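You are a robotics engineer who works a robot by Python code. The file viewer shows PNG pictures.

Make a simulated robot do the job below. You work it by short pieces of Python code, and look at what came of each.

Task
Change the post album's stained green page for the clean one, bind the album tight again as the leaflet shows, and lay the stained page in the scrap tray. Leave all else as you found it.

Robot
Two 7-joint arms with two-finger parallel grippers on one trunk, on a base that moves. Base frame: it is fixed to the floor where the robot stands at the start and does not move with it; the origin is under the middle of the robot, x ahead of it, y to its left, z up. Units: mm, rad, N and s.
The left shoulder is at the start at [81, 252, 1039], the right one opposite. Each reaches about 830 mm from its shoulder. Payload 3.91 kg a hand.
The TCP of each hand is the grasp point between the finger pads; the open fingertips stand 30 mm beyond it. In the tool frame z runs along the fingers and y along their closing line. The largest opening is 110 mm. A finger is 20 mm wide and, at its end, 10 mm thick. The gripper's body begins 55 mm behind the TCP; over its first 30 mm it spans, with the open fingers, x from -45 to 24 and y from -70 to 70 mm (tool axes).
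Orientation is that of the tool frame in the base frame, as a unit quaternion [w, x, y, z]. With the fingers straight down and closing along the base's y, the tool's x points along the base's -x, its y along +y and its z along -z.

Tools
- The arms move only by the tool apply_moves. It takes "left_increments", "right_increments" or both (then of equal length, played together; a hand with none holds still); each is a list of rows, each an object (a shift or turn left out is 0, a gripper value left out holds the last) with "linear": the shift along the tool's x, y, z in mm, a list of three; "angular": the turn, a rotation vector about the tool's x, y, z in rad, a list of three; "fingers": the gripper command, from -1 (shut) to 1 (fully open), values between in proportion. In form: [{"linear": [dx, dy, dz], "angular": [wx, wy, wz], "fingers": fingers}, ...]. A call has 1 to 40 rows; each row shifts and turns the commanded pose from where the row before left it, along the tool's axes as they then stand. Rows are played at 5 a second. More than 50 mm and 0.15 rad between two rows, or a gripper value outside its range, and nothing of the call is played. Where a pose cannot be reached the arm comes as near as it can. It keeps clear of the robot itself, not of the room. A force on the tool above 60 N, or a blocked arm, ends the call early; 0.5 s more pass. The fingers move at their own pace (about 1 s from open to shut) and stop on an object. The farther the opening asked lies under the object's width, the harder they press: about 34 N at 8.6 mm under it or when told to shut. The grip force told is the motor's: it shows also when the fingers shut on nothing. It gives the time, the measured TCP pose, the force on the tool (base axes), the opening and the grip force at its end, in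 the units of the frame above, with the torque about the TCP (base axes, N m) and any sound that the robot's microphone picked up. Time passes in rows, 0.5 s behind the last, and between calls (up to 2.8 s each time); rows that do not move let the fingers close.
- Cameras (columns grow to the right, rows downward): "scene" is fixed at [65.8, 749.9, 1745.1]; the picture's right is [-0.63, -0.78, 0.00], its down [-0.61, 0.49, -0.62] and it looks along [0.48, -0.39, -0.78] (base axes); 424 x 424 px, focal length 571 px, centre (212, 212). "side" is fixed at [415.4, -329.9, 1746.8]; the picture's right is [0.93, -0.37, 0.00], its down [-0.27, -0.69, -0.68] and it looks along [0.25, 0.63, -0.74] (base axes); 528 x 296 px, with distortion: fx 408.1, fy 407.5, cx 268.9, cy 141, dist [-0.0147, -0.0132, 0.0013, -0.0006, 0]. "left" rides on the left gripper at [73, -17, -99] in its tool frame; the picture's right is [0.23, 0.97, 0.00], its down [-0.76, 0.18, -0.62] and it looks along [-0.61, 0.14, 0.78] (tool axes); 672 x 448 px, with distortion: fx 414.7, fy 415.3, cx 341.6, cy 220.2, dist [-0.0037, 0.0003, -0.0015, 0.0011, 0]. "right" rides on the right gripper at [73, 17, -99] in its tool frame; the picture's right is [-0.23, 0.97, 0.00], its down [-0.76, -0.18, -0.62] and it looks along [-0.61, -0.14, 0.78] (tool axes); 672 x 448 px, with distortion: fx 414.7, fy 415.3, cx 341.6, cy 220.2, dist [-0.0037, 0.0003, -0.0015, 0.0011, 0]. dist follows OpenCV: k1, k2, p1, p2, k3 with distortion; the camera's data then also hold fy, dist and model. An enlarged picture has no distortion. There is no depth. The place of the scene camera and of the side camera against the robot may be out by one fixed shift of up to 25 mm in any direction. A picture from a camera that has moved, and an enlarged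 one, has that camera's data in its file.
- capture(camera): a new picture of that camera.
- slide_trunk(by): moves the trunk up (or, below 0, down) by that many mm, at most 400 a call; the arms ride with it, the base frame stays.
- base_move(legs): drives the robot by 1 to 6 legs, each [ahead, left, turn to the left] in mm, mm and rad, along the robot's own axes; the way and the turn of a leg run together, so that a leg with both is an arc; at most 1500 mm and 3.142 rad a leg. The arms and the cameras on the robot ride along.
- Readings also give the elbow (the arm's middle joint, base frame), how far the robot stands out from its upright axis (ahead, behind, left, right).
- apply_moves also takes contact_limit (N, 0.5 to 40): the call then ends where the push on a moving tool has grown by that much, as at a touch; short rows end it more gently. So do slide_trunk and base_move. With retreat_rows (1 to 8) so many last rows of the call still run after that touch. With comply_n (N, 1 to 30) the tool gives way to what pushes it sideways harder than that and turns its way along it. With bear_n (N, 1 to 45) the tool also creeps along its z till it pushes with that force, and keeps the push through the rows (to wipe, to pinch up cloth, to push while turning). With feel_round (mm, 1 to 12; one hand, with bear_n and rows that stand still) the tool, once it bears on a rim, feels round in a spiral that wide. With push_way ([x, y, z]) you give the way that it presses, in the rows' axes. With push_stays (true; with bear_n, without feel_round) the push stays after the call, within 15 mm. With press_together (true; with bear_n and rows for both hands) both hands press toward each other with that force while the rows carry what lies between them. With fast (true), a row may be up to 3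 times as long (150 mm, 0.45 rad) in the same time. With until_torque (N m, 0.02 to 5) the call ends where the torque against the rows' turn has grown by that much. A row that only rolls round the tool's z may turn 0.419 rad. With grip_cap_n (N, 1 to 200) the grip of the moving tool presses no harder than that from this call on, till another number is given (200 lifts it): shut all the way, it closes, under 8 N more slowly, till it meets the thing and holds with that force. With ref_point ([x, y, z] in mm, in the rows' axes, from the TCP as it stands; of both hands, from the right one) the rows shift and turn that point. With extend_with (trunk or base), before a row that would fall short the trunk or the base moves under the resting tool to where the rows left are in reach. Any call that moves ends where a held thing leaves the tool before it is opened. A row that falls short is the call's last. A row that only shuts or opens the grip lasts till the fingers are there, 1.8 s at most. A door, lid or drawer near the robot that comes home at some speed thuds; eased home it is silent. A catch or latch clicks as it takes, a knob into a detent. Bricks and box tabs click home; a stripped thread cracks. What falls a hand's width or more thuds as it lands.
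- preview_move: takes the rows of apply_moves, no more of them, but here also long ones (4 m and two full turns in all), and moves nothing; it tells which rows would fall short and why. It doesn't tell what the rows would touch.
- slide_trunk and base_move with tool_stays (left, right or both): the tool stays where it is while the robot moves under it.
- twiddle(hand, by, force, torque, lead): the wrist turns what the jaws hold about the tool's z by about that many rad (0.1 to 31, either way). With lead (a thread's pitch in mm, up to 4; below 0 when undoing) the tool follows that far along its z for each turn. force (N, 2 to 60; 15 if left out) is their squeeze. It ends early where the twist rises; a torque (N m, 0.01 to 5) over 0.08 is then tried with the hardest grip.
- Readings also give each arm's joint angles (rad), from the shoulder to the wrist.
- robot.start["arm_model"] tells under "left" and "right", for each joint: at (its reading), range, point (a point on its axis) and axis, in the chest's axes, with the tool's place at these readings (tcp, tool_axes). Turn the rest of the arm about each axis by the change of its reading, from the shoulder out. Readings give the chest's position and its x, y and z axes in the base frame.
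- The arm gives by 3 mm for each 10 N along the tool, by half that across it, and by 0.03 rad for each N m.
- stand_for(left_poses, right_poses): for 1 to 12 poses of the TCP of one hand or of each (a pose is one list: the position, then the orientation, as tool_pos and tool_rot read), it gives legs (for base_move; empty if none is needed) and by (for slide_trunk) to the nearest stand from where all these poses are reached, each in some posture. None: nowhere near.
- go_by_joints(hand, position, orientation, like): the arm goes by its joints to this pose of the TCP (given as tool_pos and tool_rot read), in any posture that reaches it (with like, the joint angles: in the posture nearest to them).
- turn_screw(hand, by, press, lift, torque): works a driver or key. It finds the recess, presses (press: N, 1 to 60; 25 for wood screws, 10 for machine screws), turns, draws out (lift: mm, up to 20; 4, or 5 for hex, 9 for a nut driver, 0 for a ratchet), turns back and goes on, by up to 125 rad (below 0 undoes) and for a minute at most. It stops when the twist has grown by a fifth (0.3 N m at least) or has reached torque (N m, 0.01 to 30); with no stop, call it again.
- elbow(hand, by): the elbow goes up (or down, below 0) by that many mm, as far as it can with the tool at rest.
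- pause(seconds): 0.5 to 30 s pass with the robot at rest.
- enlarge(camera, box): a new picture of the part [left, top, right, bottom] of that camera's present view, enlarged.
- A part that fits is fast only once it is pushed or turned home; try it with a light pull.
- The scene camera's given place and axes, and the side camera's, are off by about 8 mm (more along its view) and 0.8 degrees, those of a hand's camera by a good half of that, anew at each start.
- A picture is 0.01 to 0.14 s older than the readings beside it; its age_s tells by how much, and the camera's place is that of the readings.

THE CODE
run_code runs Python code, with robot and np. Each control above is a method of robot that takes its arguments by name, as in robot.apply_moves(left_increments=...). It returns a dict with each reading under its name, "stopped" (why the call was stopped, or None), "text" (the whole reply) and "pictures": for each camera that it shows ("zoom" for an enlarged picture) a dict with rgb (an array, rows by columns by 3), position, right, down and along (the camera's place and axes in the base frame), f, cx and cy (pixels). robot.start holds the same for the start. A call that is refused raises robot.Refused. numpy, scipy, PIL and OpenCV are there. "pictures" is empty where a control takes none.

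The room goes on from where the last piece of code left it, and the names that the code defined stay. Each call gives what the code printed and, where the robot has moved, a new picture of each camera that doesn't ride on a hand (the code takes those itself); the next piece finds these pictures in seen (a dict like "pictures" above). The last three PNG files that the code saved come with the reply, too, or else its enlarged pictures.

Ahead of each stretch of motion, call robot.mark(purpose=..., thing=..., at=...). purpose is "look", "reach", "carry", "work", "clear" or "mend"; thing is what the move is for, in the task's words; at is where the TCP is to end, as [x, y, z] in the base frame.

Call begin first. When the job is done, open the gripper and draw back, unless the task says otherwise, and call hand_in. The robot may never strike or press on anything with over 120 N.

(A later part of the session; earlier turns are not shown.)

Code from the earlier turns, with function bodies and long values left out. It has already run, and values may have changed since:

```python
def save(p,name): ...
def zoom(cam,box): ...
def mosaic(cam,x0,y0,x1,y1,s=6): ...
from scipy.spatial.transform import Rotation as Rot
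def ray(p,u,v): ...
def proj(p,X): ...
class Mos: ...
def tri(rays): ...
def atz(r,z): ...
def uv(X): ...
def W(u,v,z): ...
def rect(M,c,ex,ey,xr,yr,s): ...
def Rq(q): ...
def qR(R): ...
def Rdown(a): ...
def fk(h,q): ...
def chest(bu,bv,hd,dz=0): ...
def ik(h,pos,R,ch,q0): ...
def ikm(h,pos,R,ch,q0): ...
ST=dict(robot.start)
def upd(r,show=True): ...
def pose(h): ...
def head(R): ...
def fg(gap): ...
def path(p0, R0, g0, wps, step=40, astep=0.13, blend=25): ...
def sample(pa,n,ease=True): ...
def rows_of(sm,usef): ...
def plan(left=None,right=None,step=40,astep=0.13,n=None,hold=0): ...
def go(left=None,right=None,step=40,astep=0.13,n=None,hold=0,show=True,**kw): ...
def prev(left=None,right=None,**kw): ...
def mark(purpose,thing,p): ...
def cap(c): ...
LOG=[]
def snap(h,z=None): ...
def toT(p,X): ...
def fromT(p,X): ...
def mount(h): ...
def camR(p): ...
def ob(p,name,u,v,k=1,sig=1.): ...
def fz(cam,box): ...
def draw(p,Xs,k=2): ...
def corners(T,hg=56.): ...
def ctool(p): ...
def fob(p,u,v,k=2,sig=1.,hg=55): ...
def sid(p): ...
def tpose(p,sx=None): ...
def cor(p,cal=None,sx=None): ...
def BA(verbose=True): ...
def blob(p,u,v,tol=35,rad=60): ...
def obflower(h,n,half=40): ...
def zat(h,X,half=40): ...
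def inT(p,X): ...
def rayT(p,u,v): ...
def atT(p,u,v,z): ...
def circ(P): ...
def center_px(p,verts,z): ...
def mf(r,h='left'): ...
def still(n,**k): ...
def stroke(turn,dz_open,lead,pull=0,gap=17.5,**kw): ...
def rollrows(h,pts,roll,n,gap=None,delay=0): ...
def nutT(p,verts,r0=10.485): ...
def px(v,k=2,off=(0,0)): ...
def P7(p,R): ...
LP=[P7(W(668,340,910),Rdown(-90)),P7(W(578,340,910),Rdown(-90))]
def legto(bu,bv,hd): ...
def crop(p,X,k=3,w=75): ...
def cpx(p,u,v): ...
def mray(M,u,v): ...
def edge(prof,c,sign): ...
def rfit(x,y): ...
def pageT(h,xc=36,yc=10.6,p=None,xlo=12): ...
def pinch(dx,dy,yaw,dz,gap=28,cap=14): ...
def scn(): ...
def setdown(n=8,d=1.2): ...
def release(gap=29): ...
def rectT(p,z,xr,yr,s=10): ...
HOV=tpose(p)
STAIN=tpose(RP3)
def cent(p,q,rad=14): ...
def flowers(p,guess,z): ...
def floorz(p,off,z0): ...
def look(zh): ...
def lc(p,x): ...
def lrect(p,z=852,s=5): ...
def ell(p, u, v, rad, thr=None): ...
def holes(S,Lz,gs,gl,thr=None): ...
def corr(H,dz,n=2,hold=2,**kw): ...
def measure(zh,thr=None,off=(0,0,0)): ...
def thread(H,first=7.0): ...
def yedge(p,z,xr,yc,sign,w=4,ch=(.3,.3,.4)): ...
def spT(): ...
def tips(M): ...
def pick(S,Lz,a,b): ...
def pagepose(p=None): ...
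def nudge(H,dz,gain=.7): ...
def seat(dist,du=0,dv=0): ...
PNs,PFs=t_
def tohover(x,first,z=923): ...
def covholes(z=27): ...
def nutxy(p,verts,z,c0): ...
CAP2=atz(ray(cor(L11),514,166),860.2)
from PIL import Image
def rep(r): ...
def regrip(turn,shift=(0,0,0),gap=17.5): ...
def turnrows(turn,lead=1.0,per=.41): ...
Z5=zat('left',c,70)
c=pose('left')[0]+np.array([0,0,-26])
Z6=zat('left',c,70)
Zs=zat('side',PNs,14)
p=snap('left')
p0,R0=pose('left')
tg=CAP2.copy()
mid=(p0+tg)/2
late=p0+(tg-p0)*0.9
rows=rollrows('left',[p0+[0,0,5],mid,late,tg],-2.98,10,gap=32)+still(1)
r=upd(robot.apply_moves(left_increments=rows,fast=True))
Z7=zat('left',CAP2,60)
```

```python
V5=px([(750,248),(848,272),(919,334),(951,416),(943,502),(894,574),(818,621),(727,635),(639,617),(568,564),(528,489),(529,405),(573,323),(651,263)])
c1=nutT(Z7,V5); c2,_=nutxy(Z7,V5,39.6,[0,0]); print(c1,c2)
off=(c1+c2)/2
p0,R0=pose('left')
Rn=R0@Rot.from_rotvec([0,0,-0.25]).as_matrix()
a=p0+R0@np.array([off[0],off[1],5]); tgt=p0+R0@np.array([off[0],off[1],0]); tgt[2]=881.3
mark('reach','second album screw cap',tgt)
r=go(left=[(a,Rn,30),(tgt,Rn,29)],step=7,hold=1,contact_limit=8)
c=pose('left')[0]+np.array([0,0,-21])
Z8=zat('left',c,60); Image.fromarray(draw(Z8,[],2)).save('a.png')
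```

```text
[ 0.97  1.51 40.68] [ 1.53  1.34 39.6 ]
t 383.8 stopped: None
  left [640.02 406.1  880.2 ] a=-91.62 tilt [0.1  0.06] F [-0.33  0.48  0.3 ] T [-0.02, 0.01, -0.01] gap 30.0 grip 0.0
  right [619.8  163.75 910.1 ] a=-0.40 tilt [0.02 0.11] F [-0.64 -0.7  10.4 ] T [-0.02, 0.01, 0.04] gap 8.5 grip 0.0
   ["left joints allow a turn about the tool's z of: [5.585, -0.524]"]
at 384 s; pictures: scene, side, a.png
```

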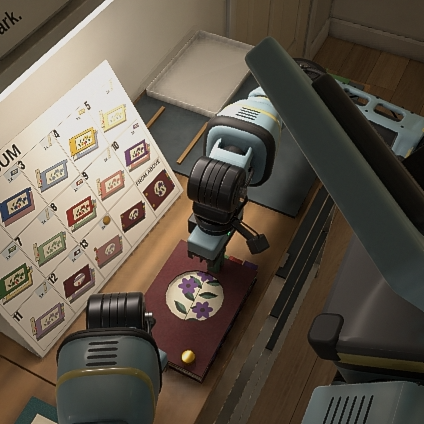

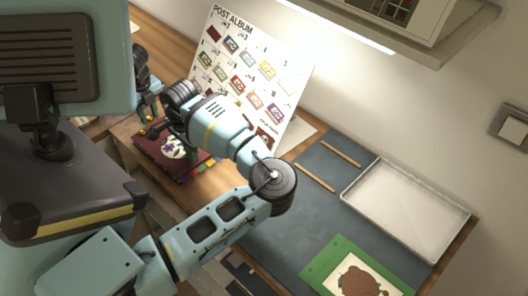

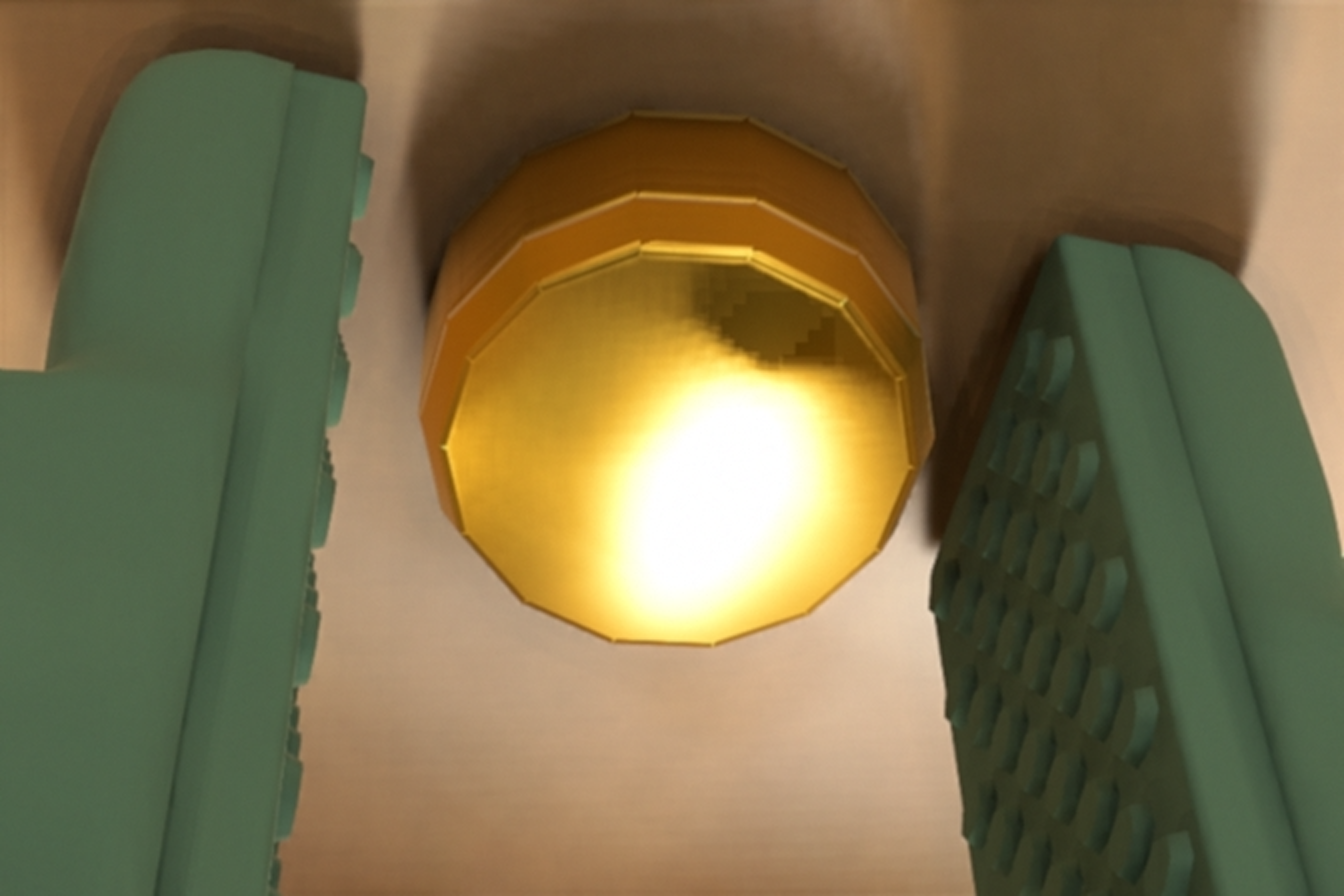

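```python
V6=px([(640,243),(752,250),(847,299),(903,378),(914,468),(880,550),(807,615),(714,646),(613,641),(524,602),(463,533),(443,446),(470,358),(539,286)])
c1=nutT(Z8,V6); print(c1,nutxy(Z8,V6,20.7,[0,0])[0])
r=upd(robot.apply_moves(left_increments=[{'fingers':fg(24.5)},{'fingers':fg(17.5)}]+still(1)))
p0,R0=pose('left')
tgt=PFs.copy(); tgt[2]=938
mark('carry','second album screw cap',tgt)
Rl=Rdown(head(R0))
r=go(left=[(p0+[0,0,30],Rl,None),((p0+tgt)/2*[1,1,0]+[0,0,933],Rl,None),(tgt,Rl,None)],step=18)
c=pose('left')[0]+np.array([0,0,-30])
Z9=zat('left',c,70); Image.fromarray(draw(Z9,[PFs],2)).save('a.png')
Z10=zat('left',PFs-[0,0,6],22); Image.fromarray(draw(Z10,[PFs,PFs-[0,0,7.5]],2)).save('b.png')
```

```text
[-0.67  0.58 21.79] [ 0.01  0.38 20.7 ]
t 385.0 stopped: None
  left [641.11 404.62 880.5 ] a=-91.62 tilt [0.26 0.02] F [-0.27  0.12  0.  ] T [0.0, 0.03, 0.01] gap 21.0 grip 15.6
  right [619.8  163.75 910.1 ] a=-0.40 tilt [0.02 0.11] F [ 0.38 -0.61 11.3 ] T [0.01, 0.02, 0.0] gap 8.5 grip 0.0
   ["left joints allow a turn about the tool's z of: [5.585, -0.524]"]
t 387.1 stopped: None
  left [667.91 341.5  936.9 ] a=-91.62 tilt [0.13 0.22] F [ 0.64 -0.29 -0.2 ] T [-0.02, -0.01, 0.02] gap 21.0 grip 15.4
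  right [619.67 163.7  910.1 ] a=-0.40 tilt [0.02 0.11] F [ 0.21 -0.75 10.  ] T [0.03, 0.0, -0.02] gap 8.5 grip 0.0
   ["left joints allow a turn about the tool's z of: [5.76, -0.349]"]
at 387 s; pictures: scene, side, a.png, b.png
```

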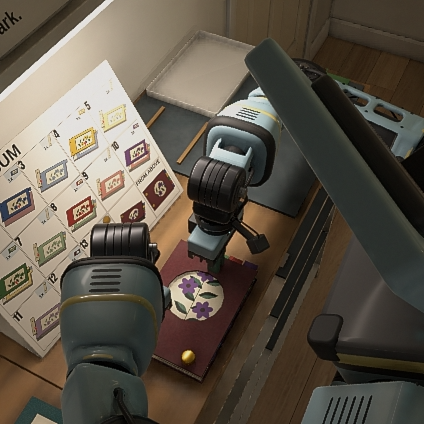

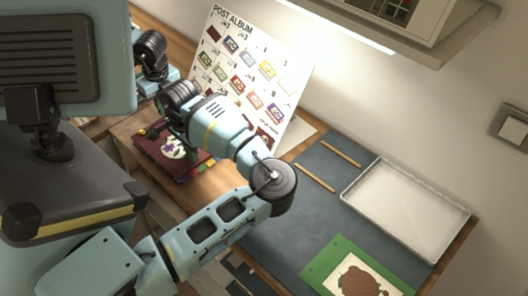

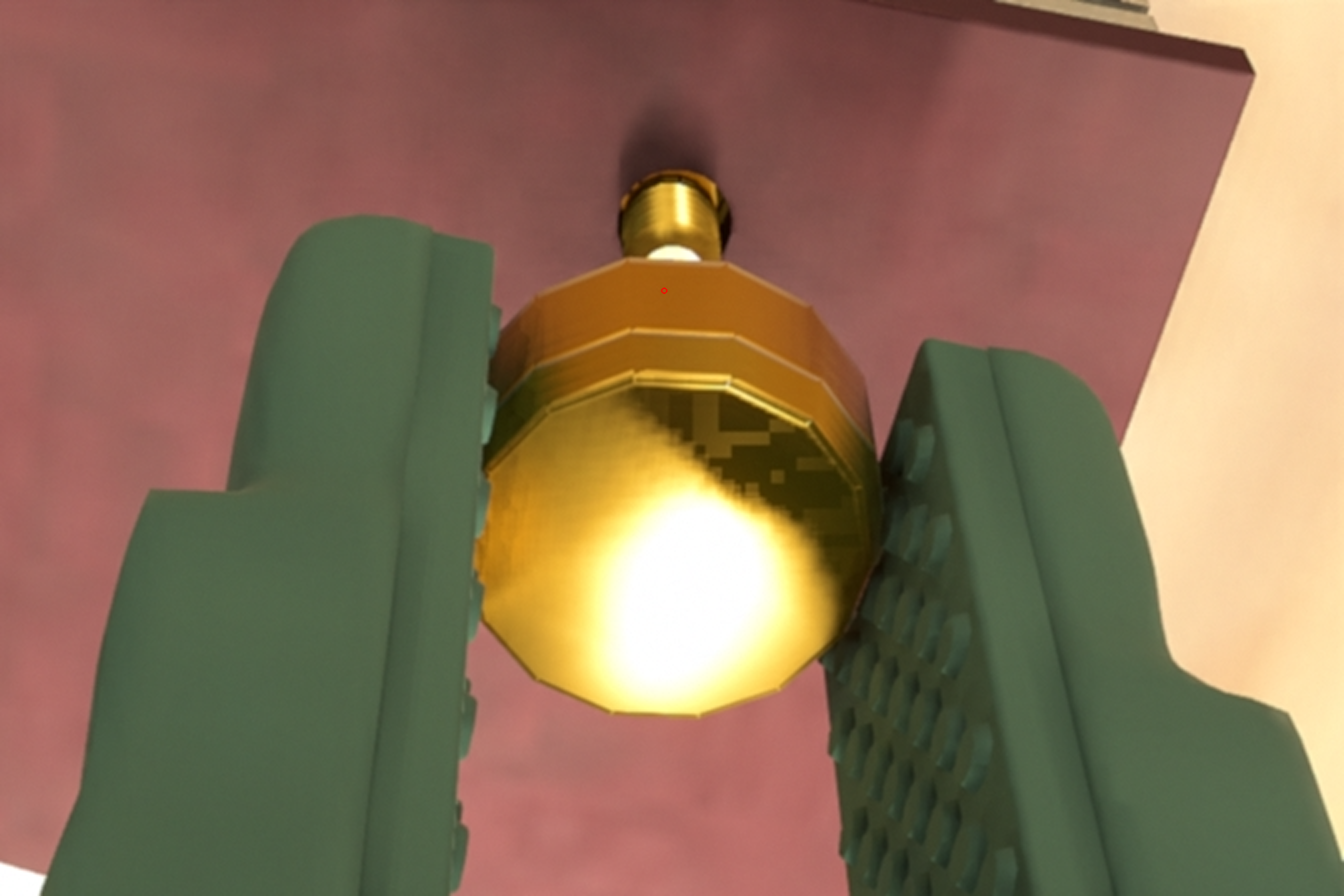

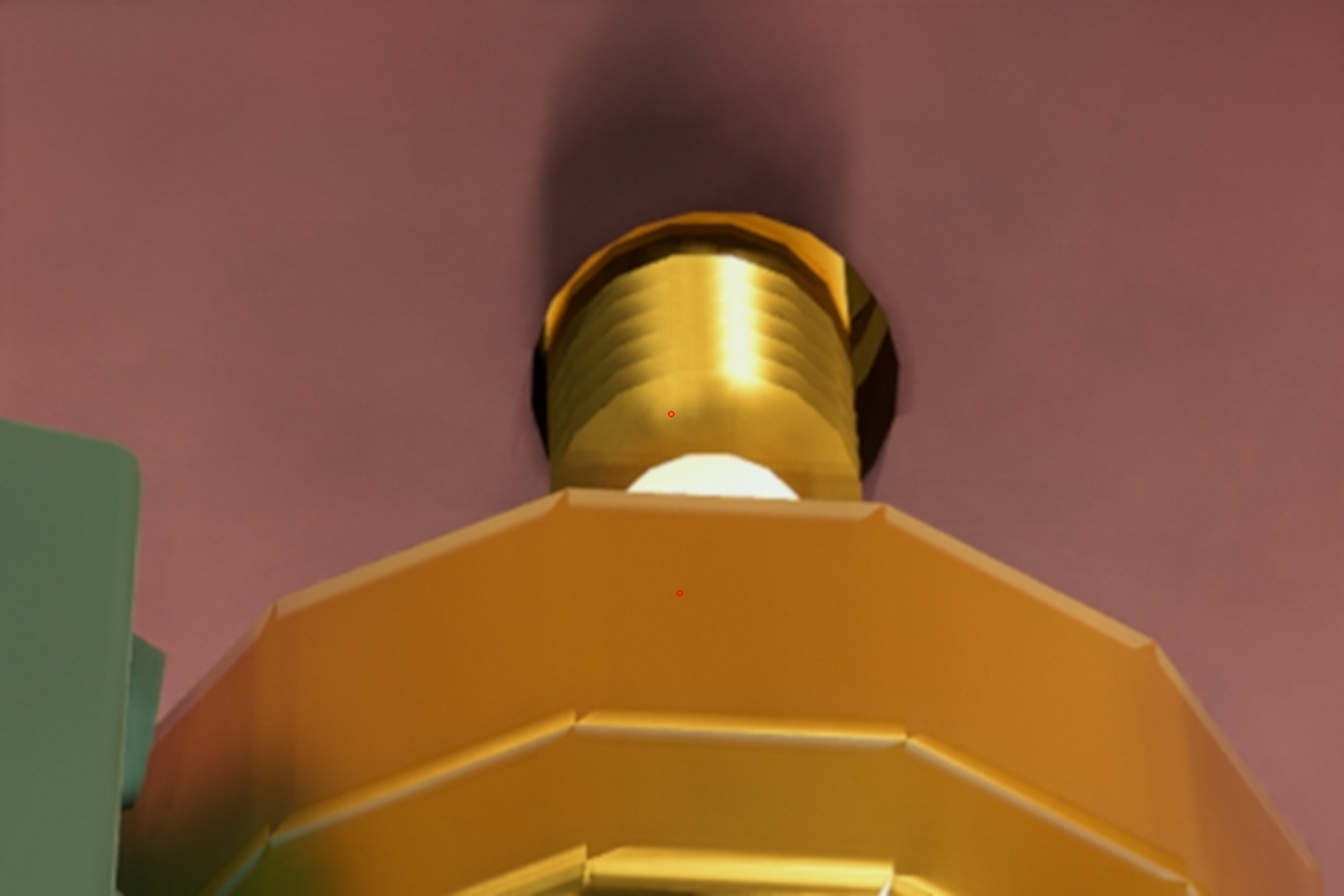

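```python
V7=px([(633,371),(730,377),(812,421),(861,488),(872,567),(842,637),(779,691),(699,716),(612,713),(536,680),(484,621),(547,407)])
print('cap',nutT(Z9,V7),nutxy(Z9,V7,20.8,[0,0])[0])
zc=937.4-879.3
for zz in (zc-0.7,zc,zc+0.7):
    P=np.array([atT(Z10,u,v,zz) for u,v in px([(531,390),(545,315),(587,258),(640,224),(695,211),(755,213),(812,234),(860,272),(890,325),(899,380),(890,440),(866,480),(548,455)])]); print(zz,circ(P))
print([atT(Z10,u,v,zc-2) for u,v in px([(549,440),(858,440)])])
print(inT(Z10,PFs))
```

```text
cap [-0.61 -0.03 20.63] [-0.71  0.01 20.8 ]
57.40000000000002 (array([0., 1.]), np.float64(3.594620312993614))
58.10000000000002 (array([-0.32,  1.1 ]), np.float64(3.611232903229509))
58.800000000000026 (array([-0.65,  1.2 ]), np.float64(3.6278454934654034))
[array([-1.27, -2.01, 56.1 ]), array([ 0.09,  3.8 , 56.1 ])]
[-0.83  0.35 50.  ]
at 387 s; pictures: none, as the robot has not moved
```

```python
p0,R0=pose('left')
mark('carry','second album screw cap',np.r_[p0[:2],915.5])
rows=[{'linear':[0.25,0.9,6]},{'linear':[0,0,7]},{'linear':[0,0,4]}]+[{'linear':[0,0,1.5]}]*2+[{'linear':[0,0,1]}]*5+still(2)
r=upd(robot.apply_moves(left_increments=rows,contact_limit=3.5))
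print(mf(r))
c=pose('left')[0]+np.array([0,0,-26])
Z4=zat('left',c,70); Image.fromarray(draw(Z4,[],2)).save('a.png')
```

```text
t 389.4 stopped: stopped in row 9 (left hand): the force on the tool changed by as much as was asked; the commanded pose now lies on the row's line, as far along as the tool got
  left [668.47 342.02 915.2 ] a=-91.62 tilt [0.1  0.06] F [-0.   -2.19 -1.  ] T [-0.02, -0.02, 0.0] gap 21.0 grip 15.2
  right [619.71 163.79 910.1 ] a=-0.40 tilt [0.02 0.11] F [-0.11 -0.5  10.6 ] T [0.02, -0.01, 0.03] gap 8.5 grip 0.0
   ["left joints allow a turn about the tool's z of: [5.76, -0.349]", "stopped in row 9 (left hand): the force on the tool changed by as much as was asked; the commanded pose now lies on the row's line, as far along as the tool got"]
[-0.   -2.19 -1.  ]
at 389 s; pictures: scene, side, a.png
```

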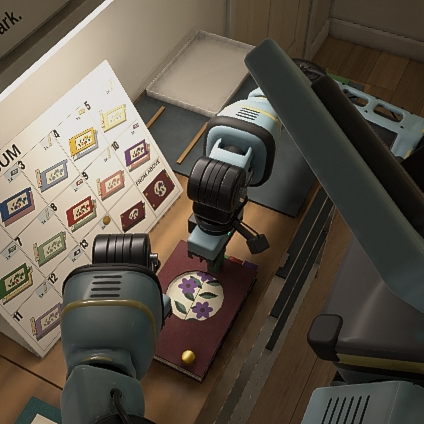

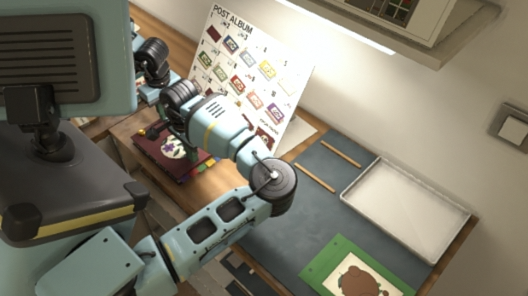

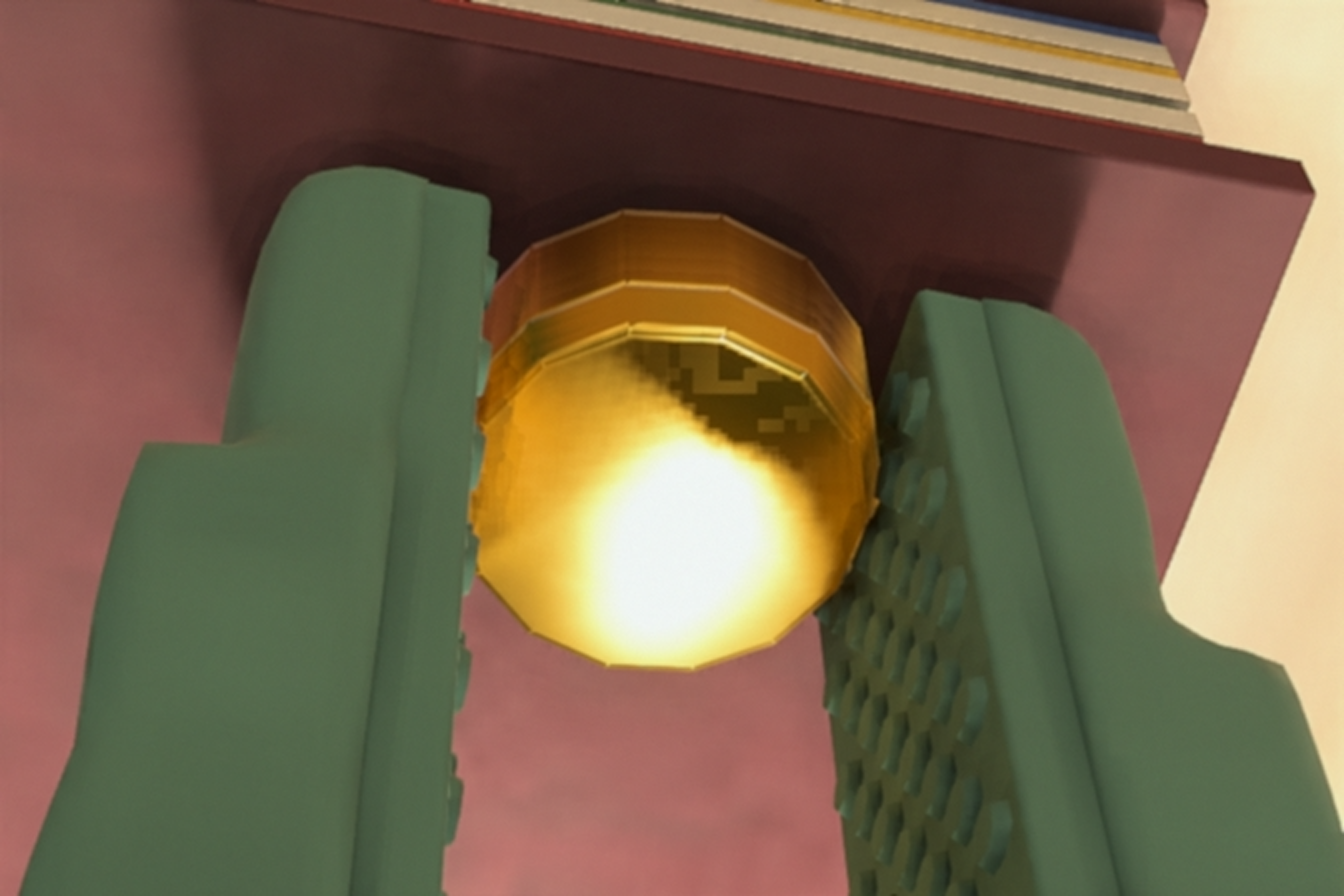

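```python
mark('work','second album screw cap',np.r_[pose('left')[0][:2],914.2])
rows=still(2)+[{'angular':[0,0,0.395]}]*14+still(2)
r=upd(robot.apply_moves(left_increments=rows,bear_n=4,until_torque=0.15,ref_point=[-0.6,0.0,0]),False); rep(r)
if r['stopped'] is None:
    r=upd(robot.apply_moves(left_increments=[{'linear':[0,0,-3.0]}]+still(4)),False); rep(r)
```

```text
394.0 None mean F [0.42 0.9  3.55] T [-0.02, 0.04, 0.02] [667.6  341.31 913.7 ] gap 21.0 q7 -2.836 a -48.4 RF [ 0.11 -0.95 11.65] []
395.1 None mean F [ 1.3   0.02 -2.74] T [-0.03, -0.04, 0.02] [667.6  341.31 913.8 ] gap 21.0 q7 -2.834 a -48.3 RF [-0.89 -0.73  9.68] []
at 395 s; pictures: scene, side
```

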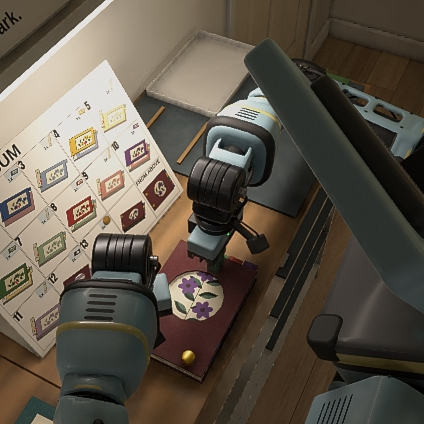

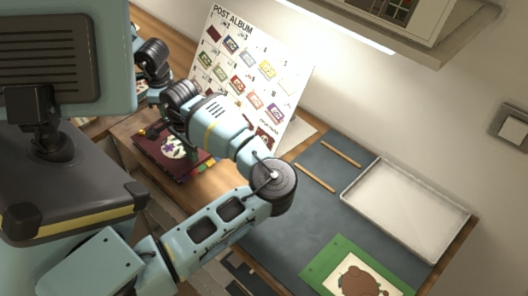

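```python
mark('work','second album screw cap',np.r_[pose('left')[0][:2],910.8])
r=upd(robot.apply_moves(left_increments=regrip(5.5,(-0.5,0.0,0.4))+turnrows(5.5)+still(1)),False); rep(r)
r=upd(robot.apply_moves(left_increments=regrip(5.5,(0,0,-0.2))+turnrows(5.5)+still(1)),False); rep(r)
for k in range(2):
    r=upd(robot.apply_moves(left_increments=regrip(5.5,(0,0,-0.1))),False); rep(r)
    r=upd(robot.apply_moves(left_increments=turnrows(5.5)+still(1),until_torque=0.12),False); rep(r)
    if r['stopped']: break
c=pose('left')[0]+np.array([0,0,-26])
Z5=zat('left',c,70); Image.fromarray(draw(Z5,[],2)).save('a.png')
```

```text
402.7 None mean F [-2.16  1.53  1.9 ] T [-0.04, 0.05, 0.04] [667.55 341.44 913.6 ] gap 21.3 q7 -2.808 a -48.3 RF [ 0.56 -0.69  8.3 ] []
410.4 None mean F [-0.57  1.9   2.7 ] T [-0.03, 0.05, 0.02] [667.37 341.53 912.9 ] gap 21.5 q7 -2.803 a -48.2 RF [-0.65 -1.68  8.6 ] []
415.2 None mean F [0.29 0.3  0.19] T [0.03, 0.0, -0.01] [668.3  341.88 911.4 ] gap 21.6 q7 2.627 a -93.0 RF [ 0.18  1.16 10.02] []
418.6 None mean F [2.08 0.71 1.9 ] T [0.02, 0.05, -0.01] [668.9  341.27 910.6 ] gap 21.1 q7 -2.805 a -48.5 RF [ 0.   -1.21  8.8 ] []
423.1 None mean F [0.08 0.02 0.3 ] T [-0.01, -0.01, 0.01] [669.1  340.74 910.5 ] gap 21.1 q7 2.628 a -93.0 RF [0.29 0.22 9.92] []
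425.4 stopped in row 10 (left hand): the torque grew by the amount asked; the commanded pose is now the measured one mean F [ 1.51  0.42 -0.5 ] T [0.01, -0.01, -0.04] [668.89 341.5  910.2 ] gap 21.7 q7 -0.368 a 92.0 RF [ 1.23  1.75 11.3 ] []
at 425 s; pictures: scene, side, a.png
```

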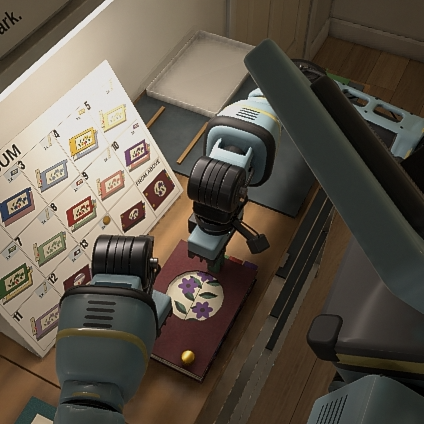

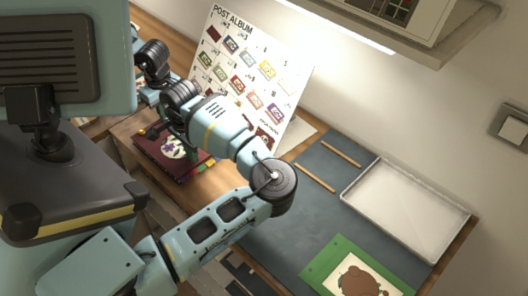

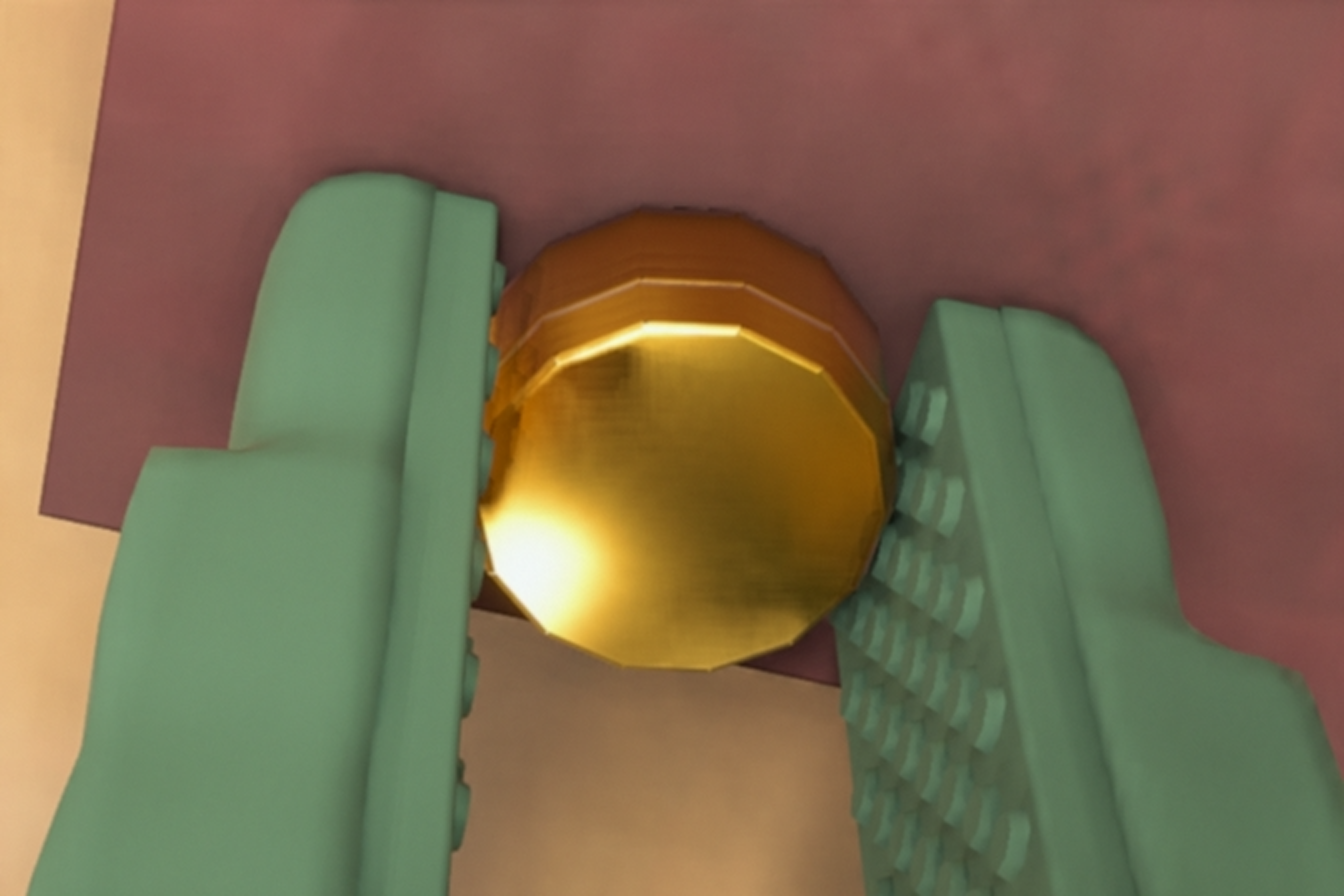

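```python
r=upd(robot.apply_moves(left_increments=[{'fingers':fg(10)}]+[{'angular':[0,0,0.04]}]*3+still(3)),False); rep(r)
for k in range(3):
    if r['left_ft_torque'][2]>=0.3: break
    r=upd(robot.apply_moves(left_increments=[{'angular':[0,0,0.03]}]*2+still(2)),False); rep(r)
c=pose('left')[0]+np.array([0,0,-26])
Z6=zat('left',c,70); Image.fromarray(draw(Z6,[],2)).save('a.png')
print(nutT(Z5,px([(645,322),(741,325),(822,366),(874,433),(886,513),(856,587),(793,644),(712,671),(623,667),(548,634),(493,571),(480,500),(558,359)])))
```

```text
427.1 None mean F [ 1.5  -0.97  0.29] T [-0.03, -0.03, 0.33] [668.8  341.54 910.2 ] gap 20.7 q7 -0.475 a 85.9 RF [ 0.66  1.29 11.01] []
[ 0.18  0.07 20.14]
at 427 s; pictures: scene, side, a.png
```

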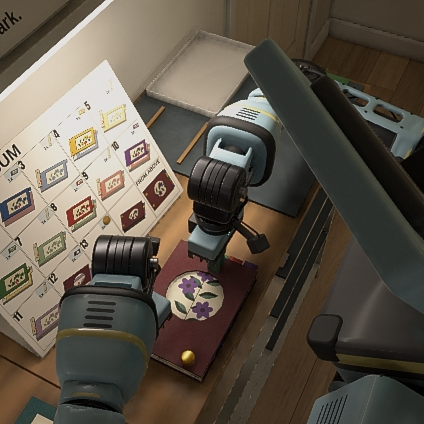

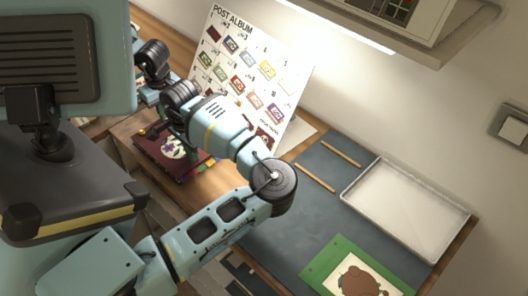

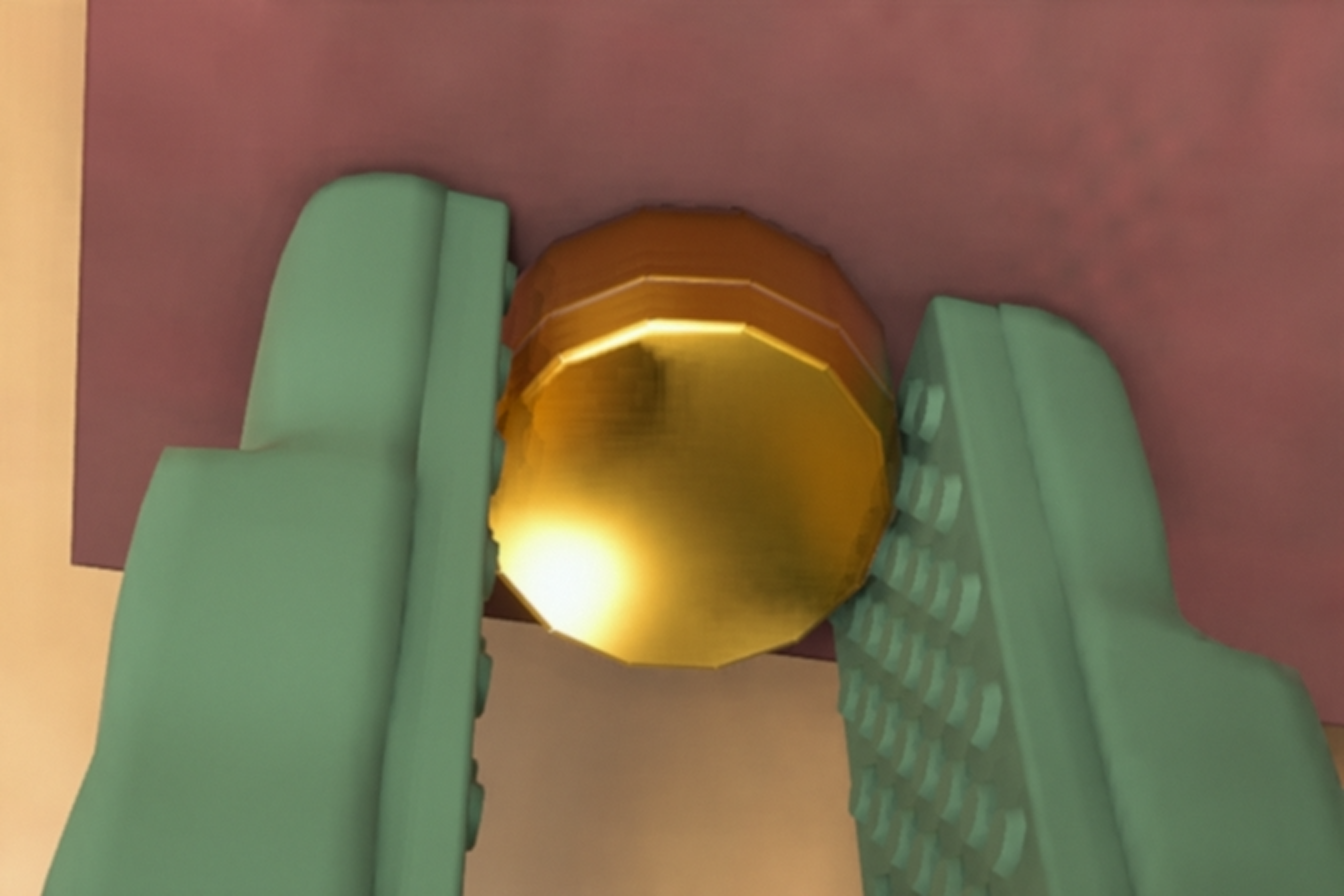

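```python
print(LP if not isinstance(LP,dict) else 'dict', STAIN, HOV)
print(ST['right_joint angles'])
a=fz('side',[300,130,500,296]); Image.fromarray(draw(a,[W(800,-191,877.5),W(982,-191,877.5),W(982,-455,877.5),W(800,-455,877.5),W(588.8,-339,862)],2)).save('a.png')
```

```text
[[468.90250686674045, 584.7687056042641, 910.0, 0.0, 0.5424415366631188, 0.8400935538989419, -0.0], [386.8762119695504, 547.7324133298043, 910.0, 0.0, 0.5424415366631188, 0.8400935538989419, -0.0]] (array([677.61, -69.91, 888.91]), array([[-0.42,  0.91,  0.  ],
       [ 0.91,  0.42, -0.  ],
       [-0.  ,  0.  , -1.  ]])) (array([402.24, 472.37, 922.1 ]), array([[-0.42,  0.91,  0.  ],
       [ 0.91,  0.42,  0.  ],
       [ 0.  ,  0.  , -1.  ]]))
[2.185, 0.264, -1.401, 1.866, -1.497, 1.73, -1.496]
at 427 s; pictures: a.png
```

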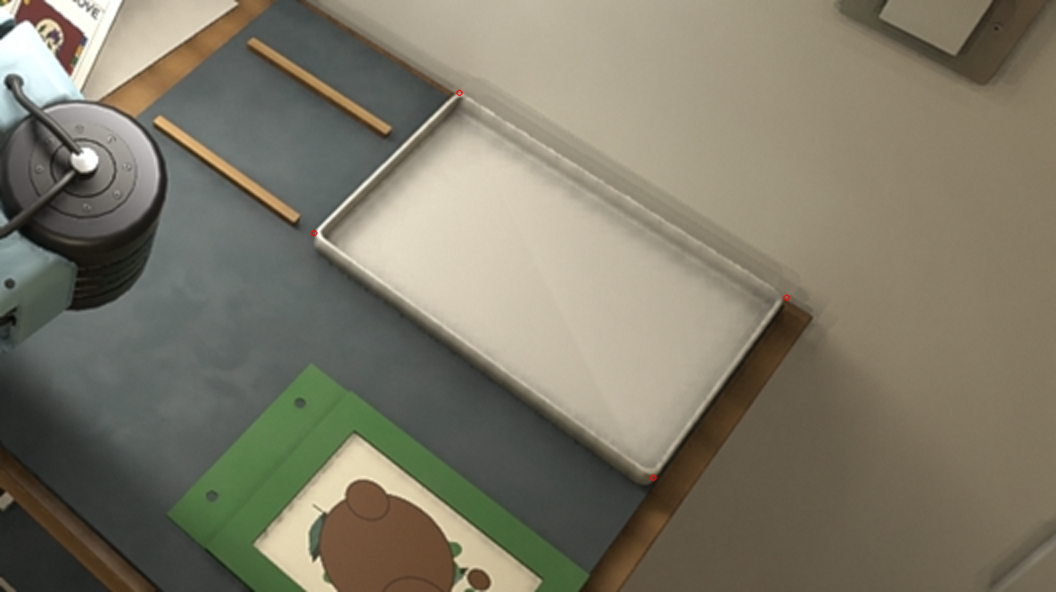

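```python
pr,Rr=pose('right'); pl,Rl=pose('left')
Rs=Rdown(-89.65)
wr=[(pr+[0,0,30],None,12),(W(612,60,955),Rdown(-18),24),(W(592,-290,940),Rdown(-84),32),(W(588.8,-339,915),Rs,32),(W(588.8,-339,902),Rs,32)]
wl=[(pl+[0,0,25],None,36),(W(645,385,975),Rdown(75),50),(W(570,500,1020),Rdown(30),70)]
prev(left=wl,right=wr,step=36)
prev(right=wr+[(W(588.8,-339,889),Rs,None),(W(588.8,-339,930),Rs,None),(W(835,-298,935),Rdown(-90),None),(W(835,-298,891),Rdown(-90),None),(W(835,-298,960),Rdown(-90),None),(W(680,-298,1010),Rdown(-90),None)],step=60,astep=.3)
```

```text
every row is in reach
every row is in reach
at 427 s; pictures: scene, side
```

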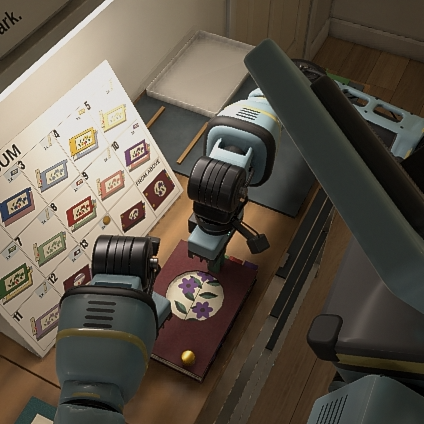

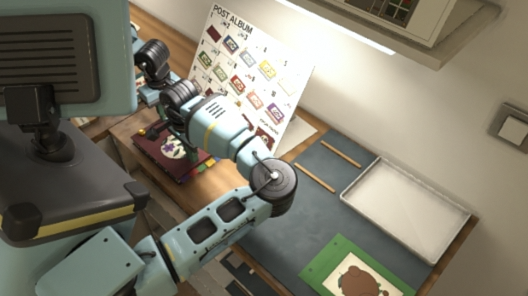

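```python
ps=robot.start['pictures']
print(ps.keys())
a=dict(ps['scene']); a['cam']='scene'
b=dict(ps['side']); b['cam']='side'
Image.fromarray(draw(a,[W(570,500,850),W(600,450,850)],2)).save('a.png'); Image.fromarray(draw(b,[W(570,500,850),W(600,450,850)],2)).save('b.png')
print(sorted(set((tuple(np.round(uv(p['tool'][0]),-1))) for p in LOG if p['cam']=='left')))
```

```text
dict_keys(['scene', 'right', 'left', 'side'])
[(np.float64(500.0), np.float64(550.0), np.float64(1000.0)), (np.float64(540.0), np.float64(440.0), np.float64(1010.0)), (np.float64(540.0), np.float64(440.0), np.float64(1020.0)), (np.float64(580.0), np.float64(340.0), np.float64(910.0)), (np.float64(580.0), np.float64(340.0), np.float64(920.0)), (np.float64(580.0), np.float64(340.0), np.float64(930.0)), (np.float64(580.0), np.float64(340.0), np.float64(940.0)), (np.float64(580.0), np.float64(400.0), np.float64(900.0)), (np.float64(580.0), np.float64(410.0), np.float64(880.0)), (np.float64(600.0), np.float64(390.0), np.float64(900.0)), (np.float64(610.0), np.float64(390.0), np.float64(880.0)), (np.float64(620.0), np.float64(510.0), np.float64(1000.0)), (np.float64(640.0), np.float64(400.0), np.float64(900.0)), (np.float64(640.0), np.float64(410.0), np.float64(880.0)), (np.float64(670.0), np.float64(340.0), np.float64(910.0)), (np.float64(670.0), np.float64(340.0), np.float64(920.0)), (np.float64(670.0), np.float64(340.0), np.float64(930.0)), (np.float64(670.0), np.float64(340.0), np.float64(940.0))]
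at 427 s; pictures: a.png, b.png
```

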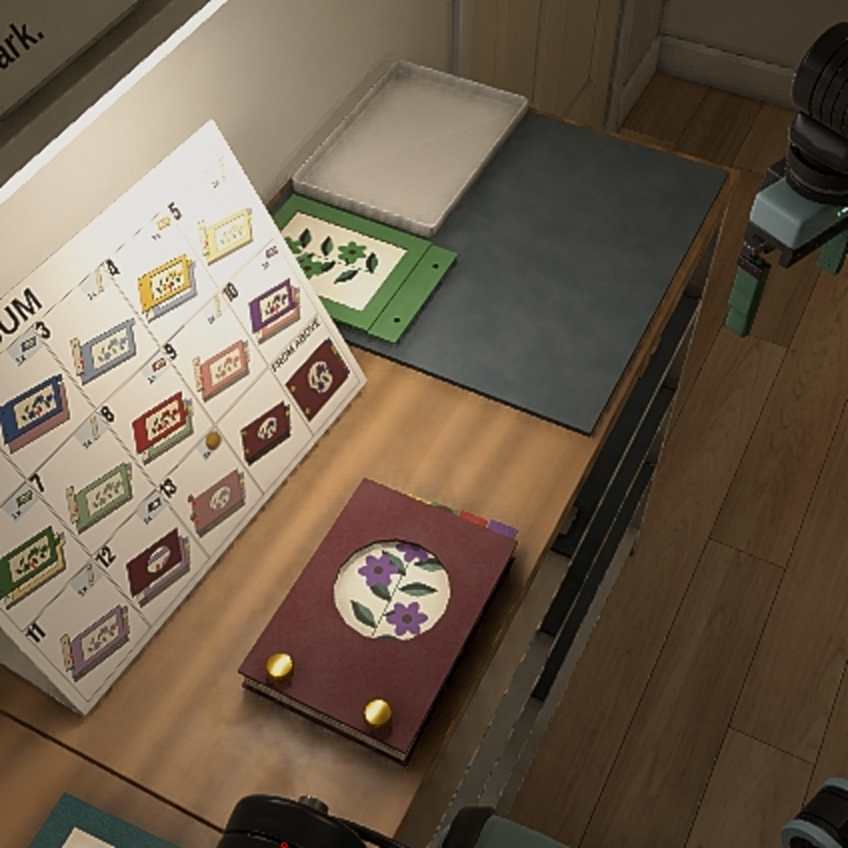

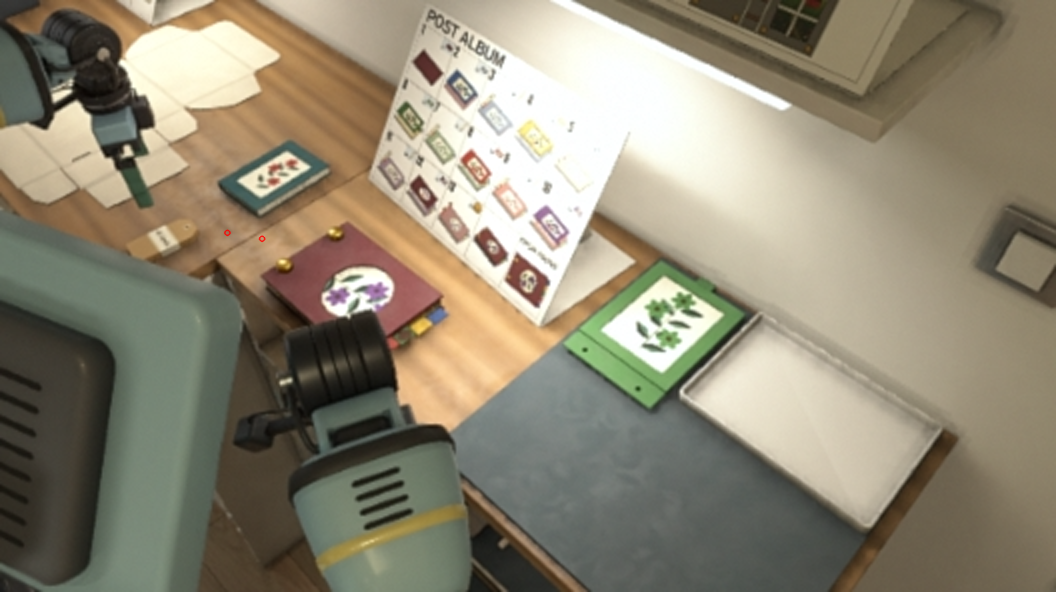

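```python
mark('clear','second album screw cap',pose('left')[0]+[0,0,14])
r=upd(robot.apply_moves(left_increments=[{'fingers':fg(34)},{'linear':[0,0,-6]},{'linear':[0,0,-8]}]),False)
pr,Rr=pose('right'); pl,Rl=pose('left')
wr=[(pr+[0,0,30],None,12),(W(612,60,955),Rdown(-18),24),(W(592,-290,940),Rdown(-84),32),(W(588.8,-339,917),Rs,32),(W(588.8,-339,902),Rs,32)]
wl=[(pl+[0,0,20],None,40),(W(650,390,975),None,60),(W(600,510,1005),None,80)]
mark('reach','stained green page',W(588.8,-339,902))
r=go(left=wl,right=wr,step=36,hold=1)
p=snap('right'); Image.fromarray(draw(p,[],2)).save('a.png')
h=pose('right')[0][2]-862.2
res=pageT(h,36,10)
Za=zat('scene',(PNs+PFs)/2-[0,0,15],45); Image.fromarray(draw(Za,[],2)).save('b.png')
```

```text
t 433.1 stopped: None
  left [ 601.23  509.97 1005.5 ] a=85.33 tilt [0.2  0.12] F [ 0.46 -0.21 -0.1 ] T [0.0, 0.01, -0.02] gap 80.1 grip 0.0
  right [ 589.13 -338.42  899.1 ] a=-89.80 tilt [-0.23 -0.28] F [0.29 0.64 0.7 ] T [-0.03, 0.0, 0.01] gap 31.7 grip 0.0
   ["left joints allow a turn about the tool's z of: [2.269, -3.84]", "right joints allow a turn about the tool's z of: [4.189, -1.745]"]
corner x 38.28 y 10.34  yaw(long) 0.06 yaw(short) 0.10  res 0.01 0.02
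at 433 s; pictures: scene, side, a.png, b.png
```

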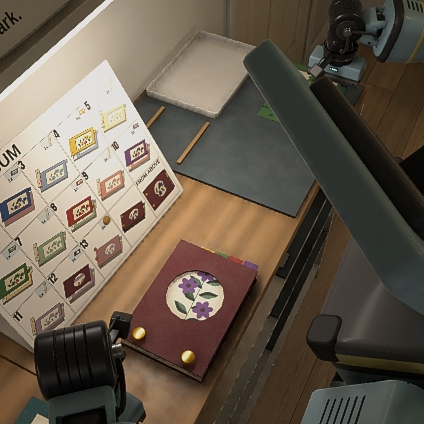

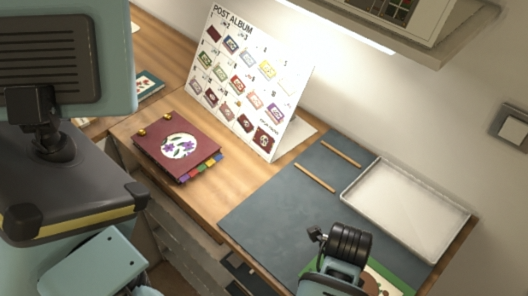

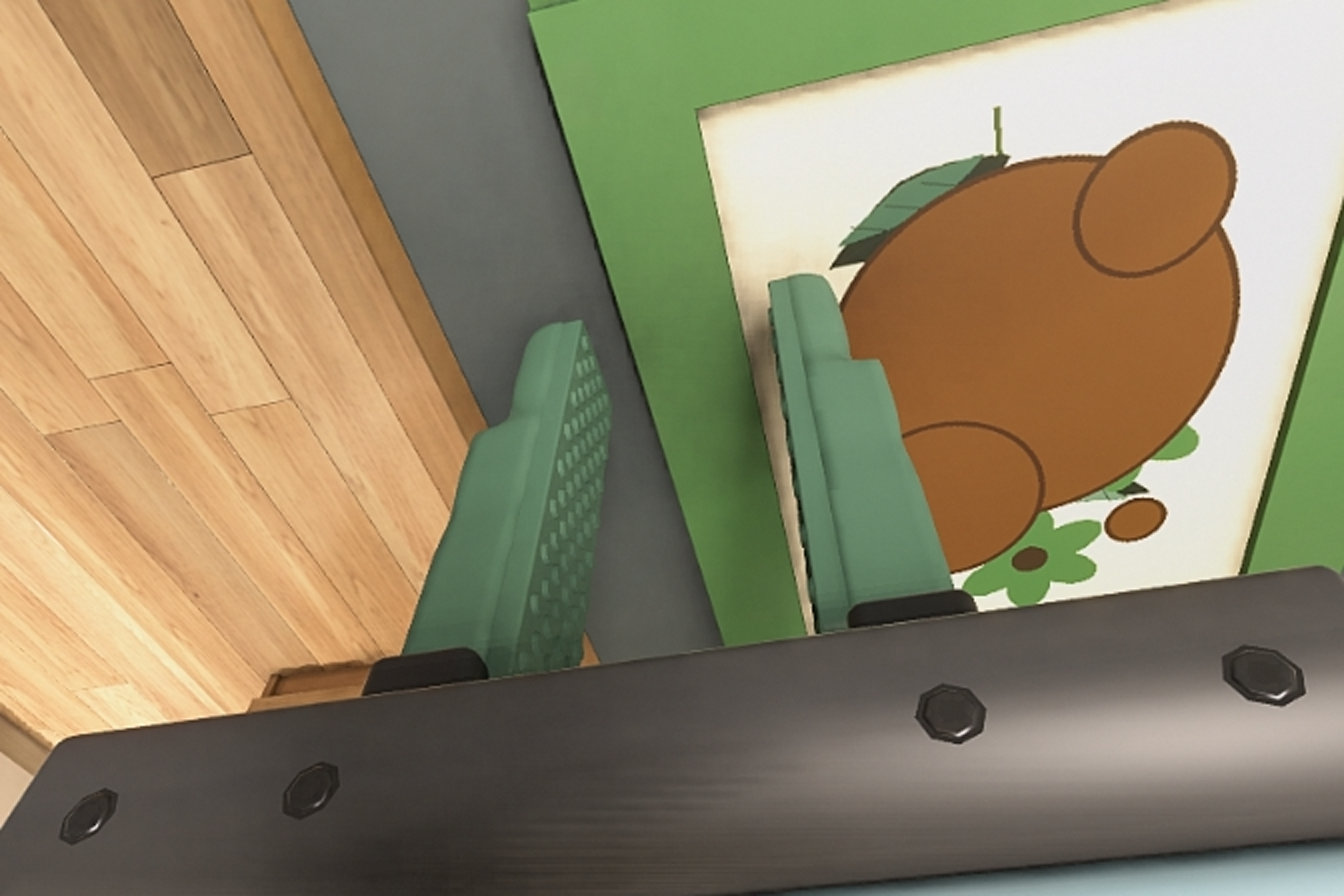

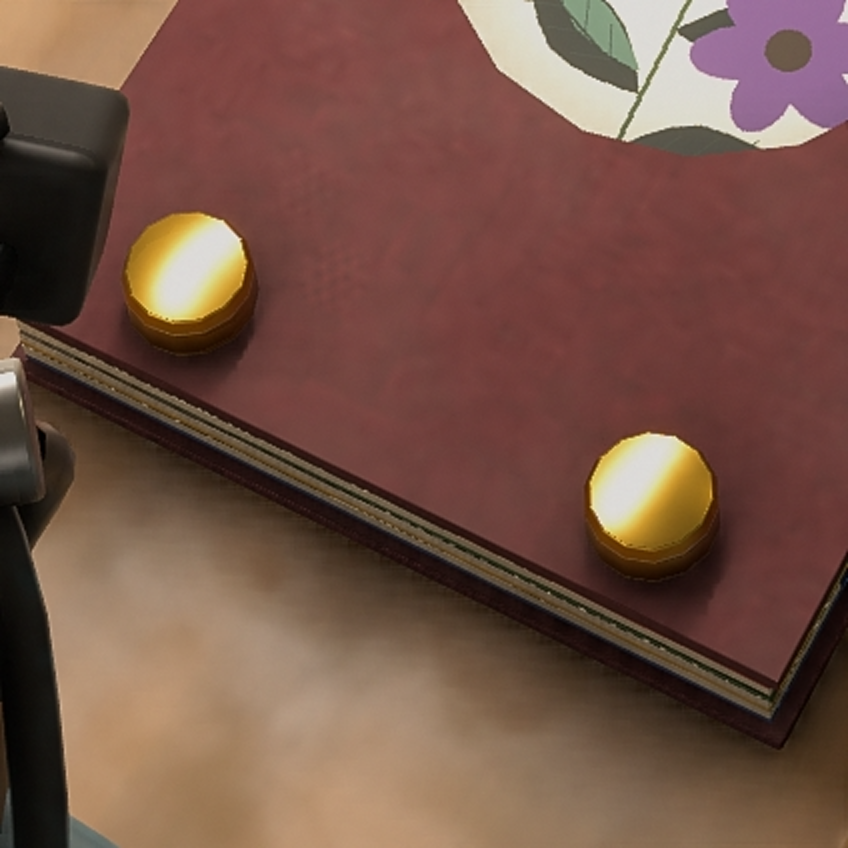

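```python
x,y,a1,a2,_=res
mark('reach','stained green page',W(588.5,-338.4,889))
pinch(0,y-11,0.001,10.5)
p=snap('right'); Image.fromarray(draw(p,[],2)).save('a.png')
```

```text
stopped in row 8 (right hand): the force on the tool changed by as much as was asked; the commanded pose now lies on the row's line, as far along as the tool got [ 587.72 -338.88  889.1 ] [-0.04 -0.09  0.2 ]
t 436.6 stopped: None
  left [ 601.32  509.93 1005.5 ] a=85.33 tilt [0.2  0.12] F [-0.33  0.48 -0.3 ] T [0.02, 0.03, 0.02] gap 80.1 grip 0.1
  right [ 587.85 -338.83  889.2 ] a=-89.80 tilt [-0.23 -0.28] F [-0.17  0.84  0.3 ] T [0.01, -0.03, 0.0] gap 20.9 grip 12.0
   ["right joints allow a turn about the tool's z of: [4.189, -1.745]"]
[0.11 0.04 0.25]
at 437 s; pictures: scene, side, a.png
```

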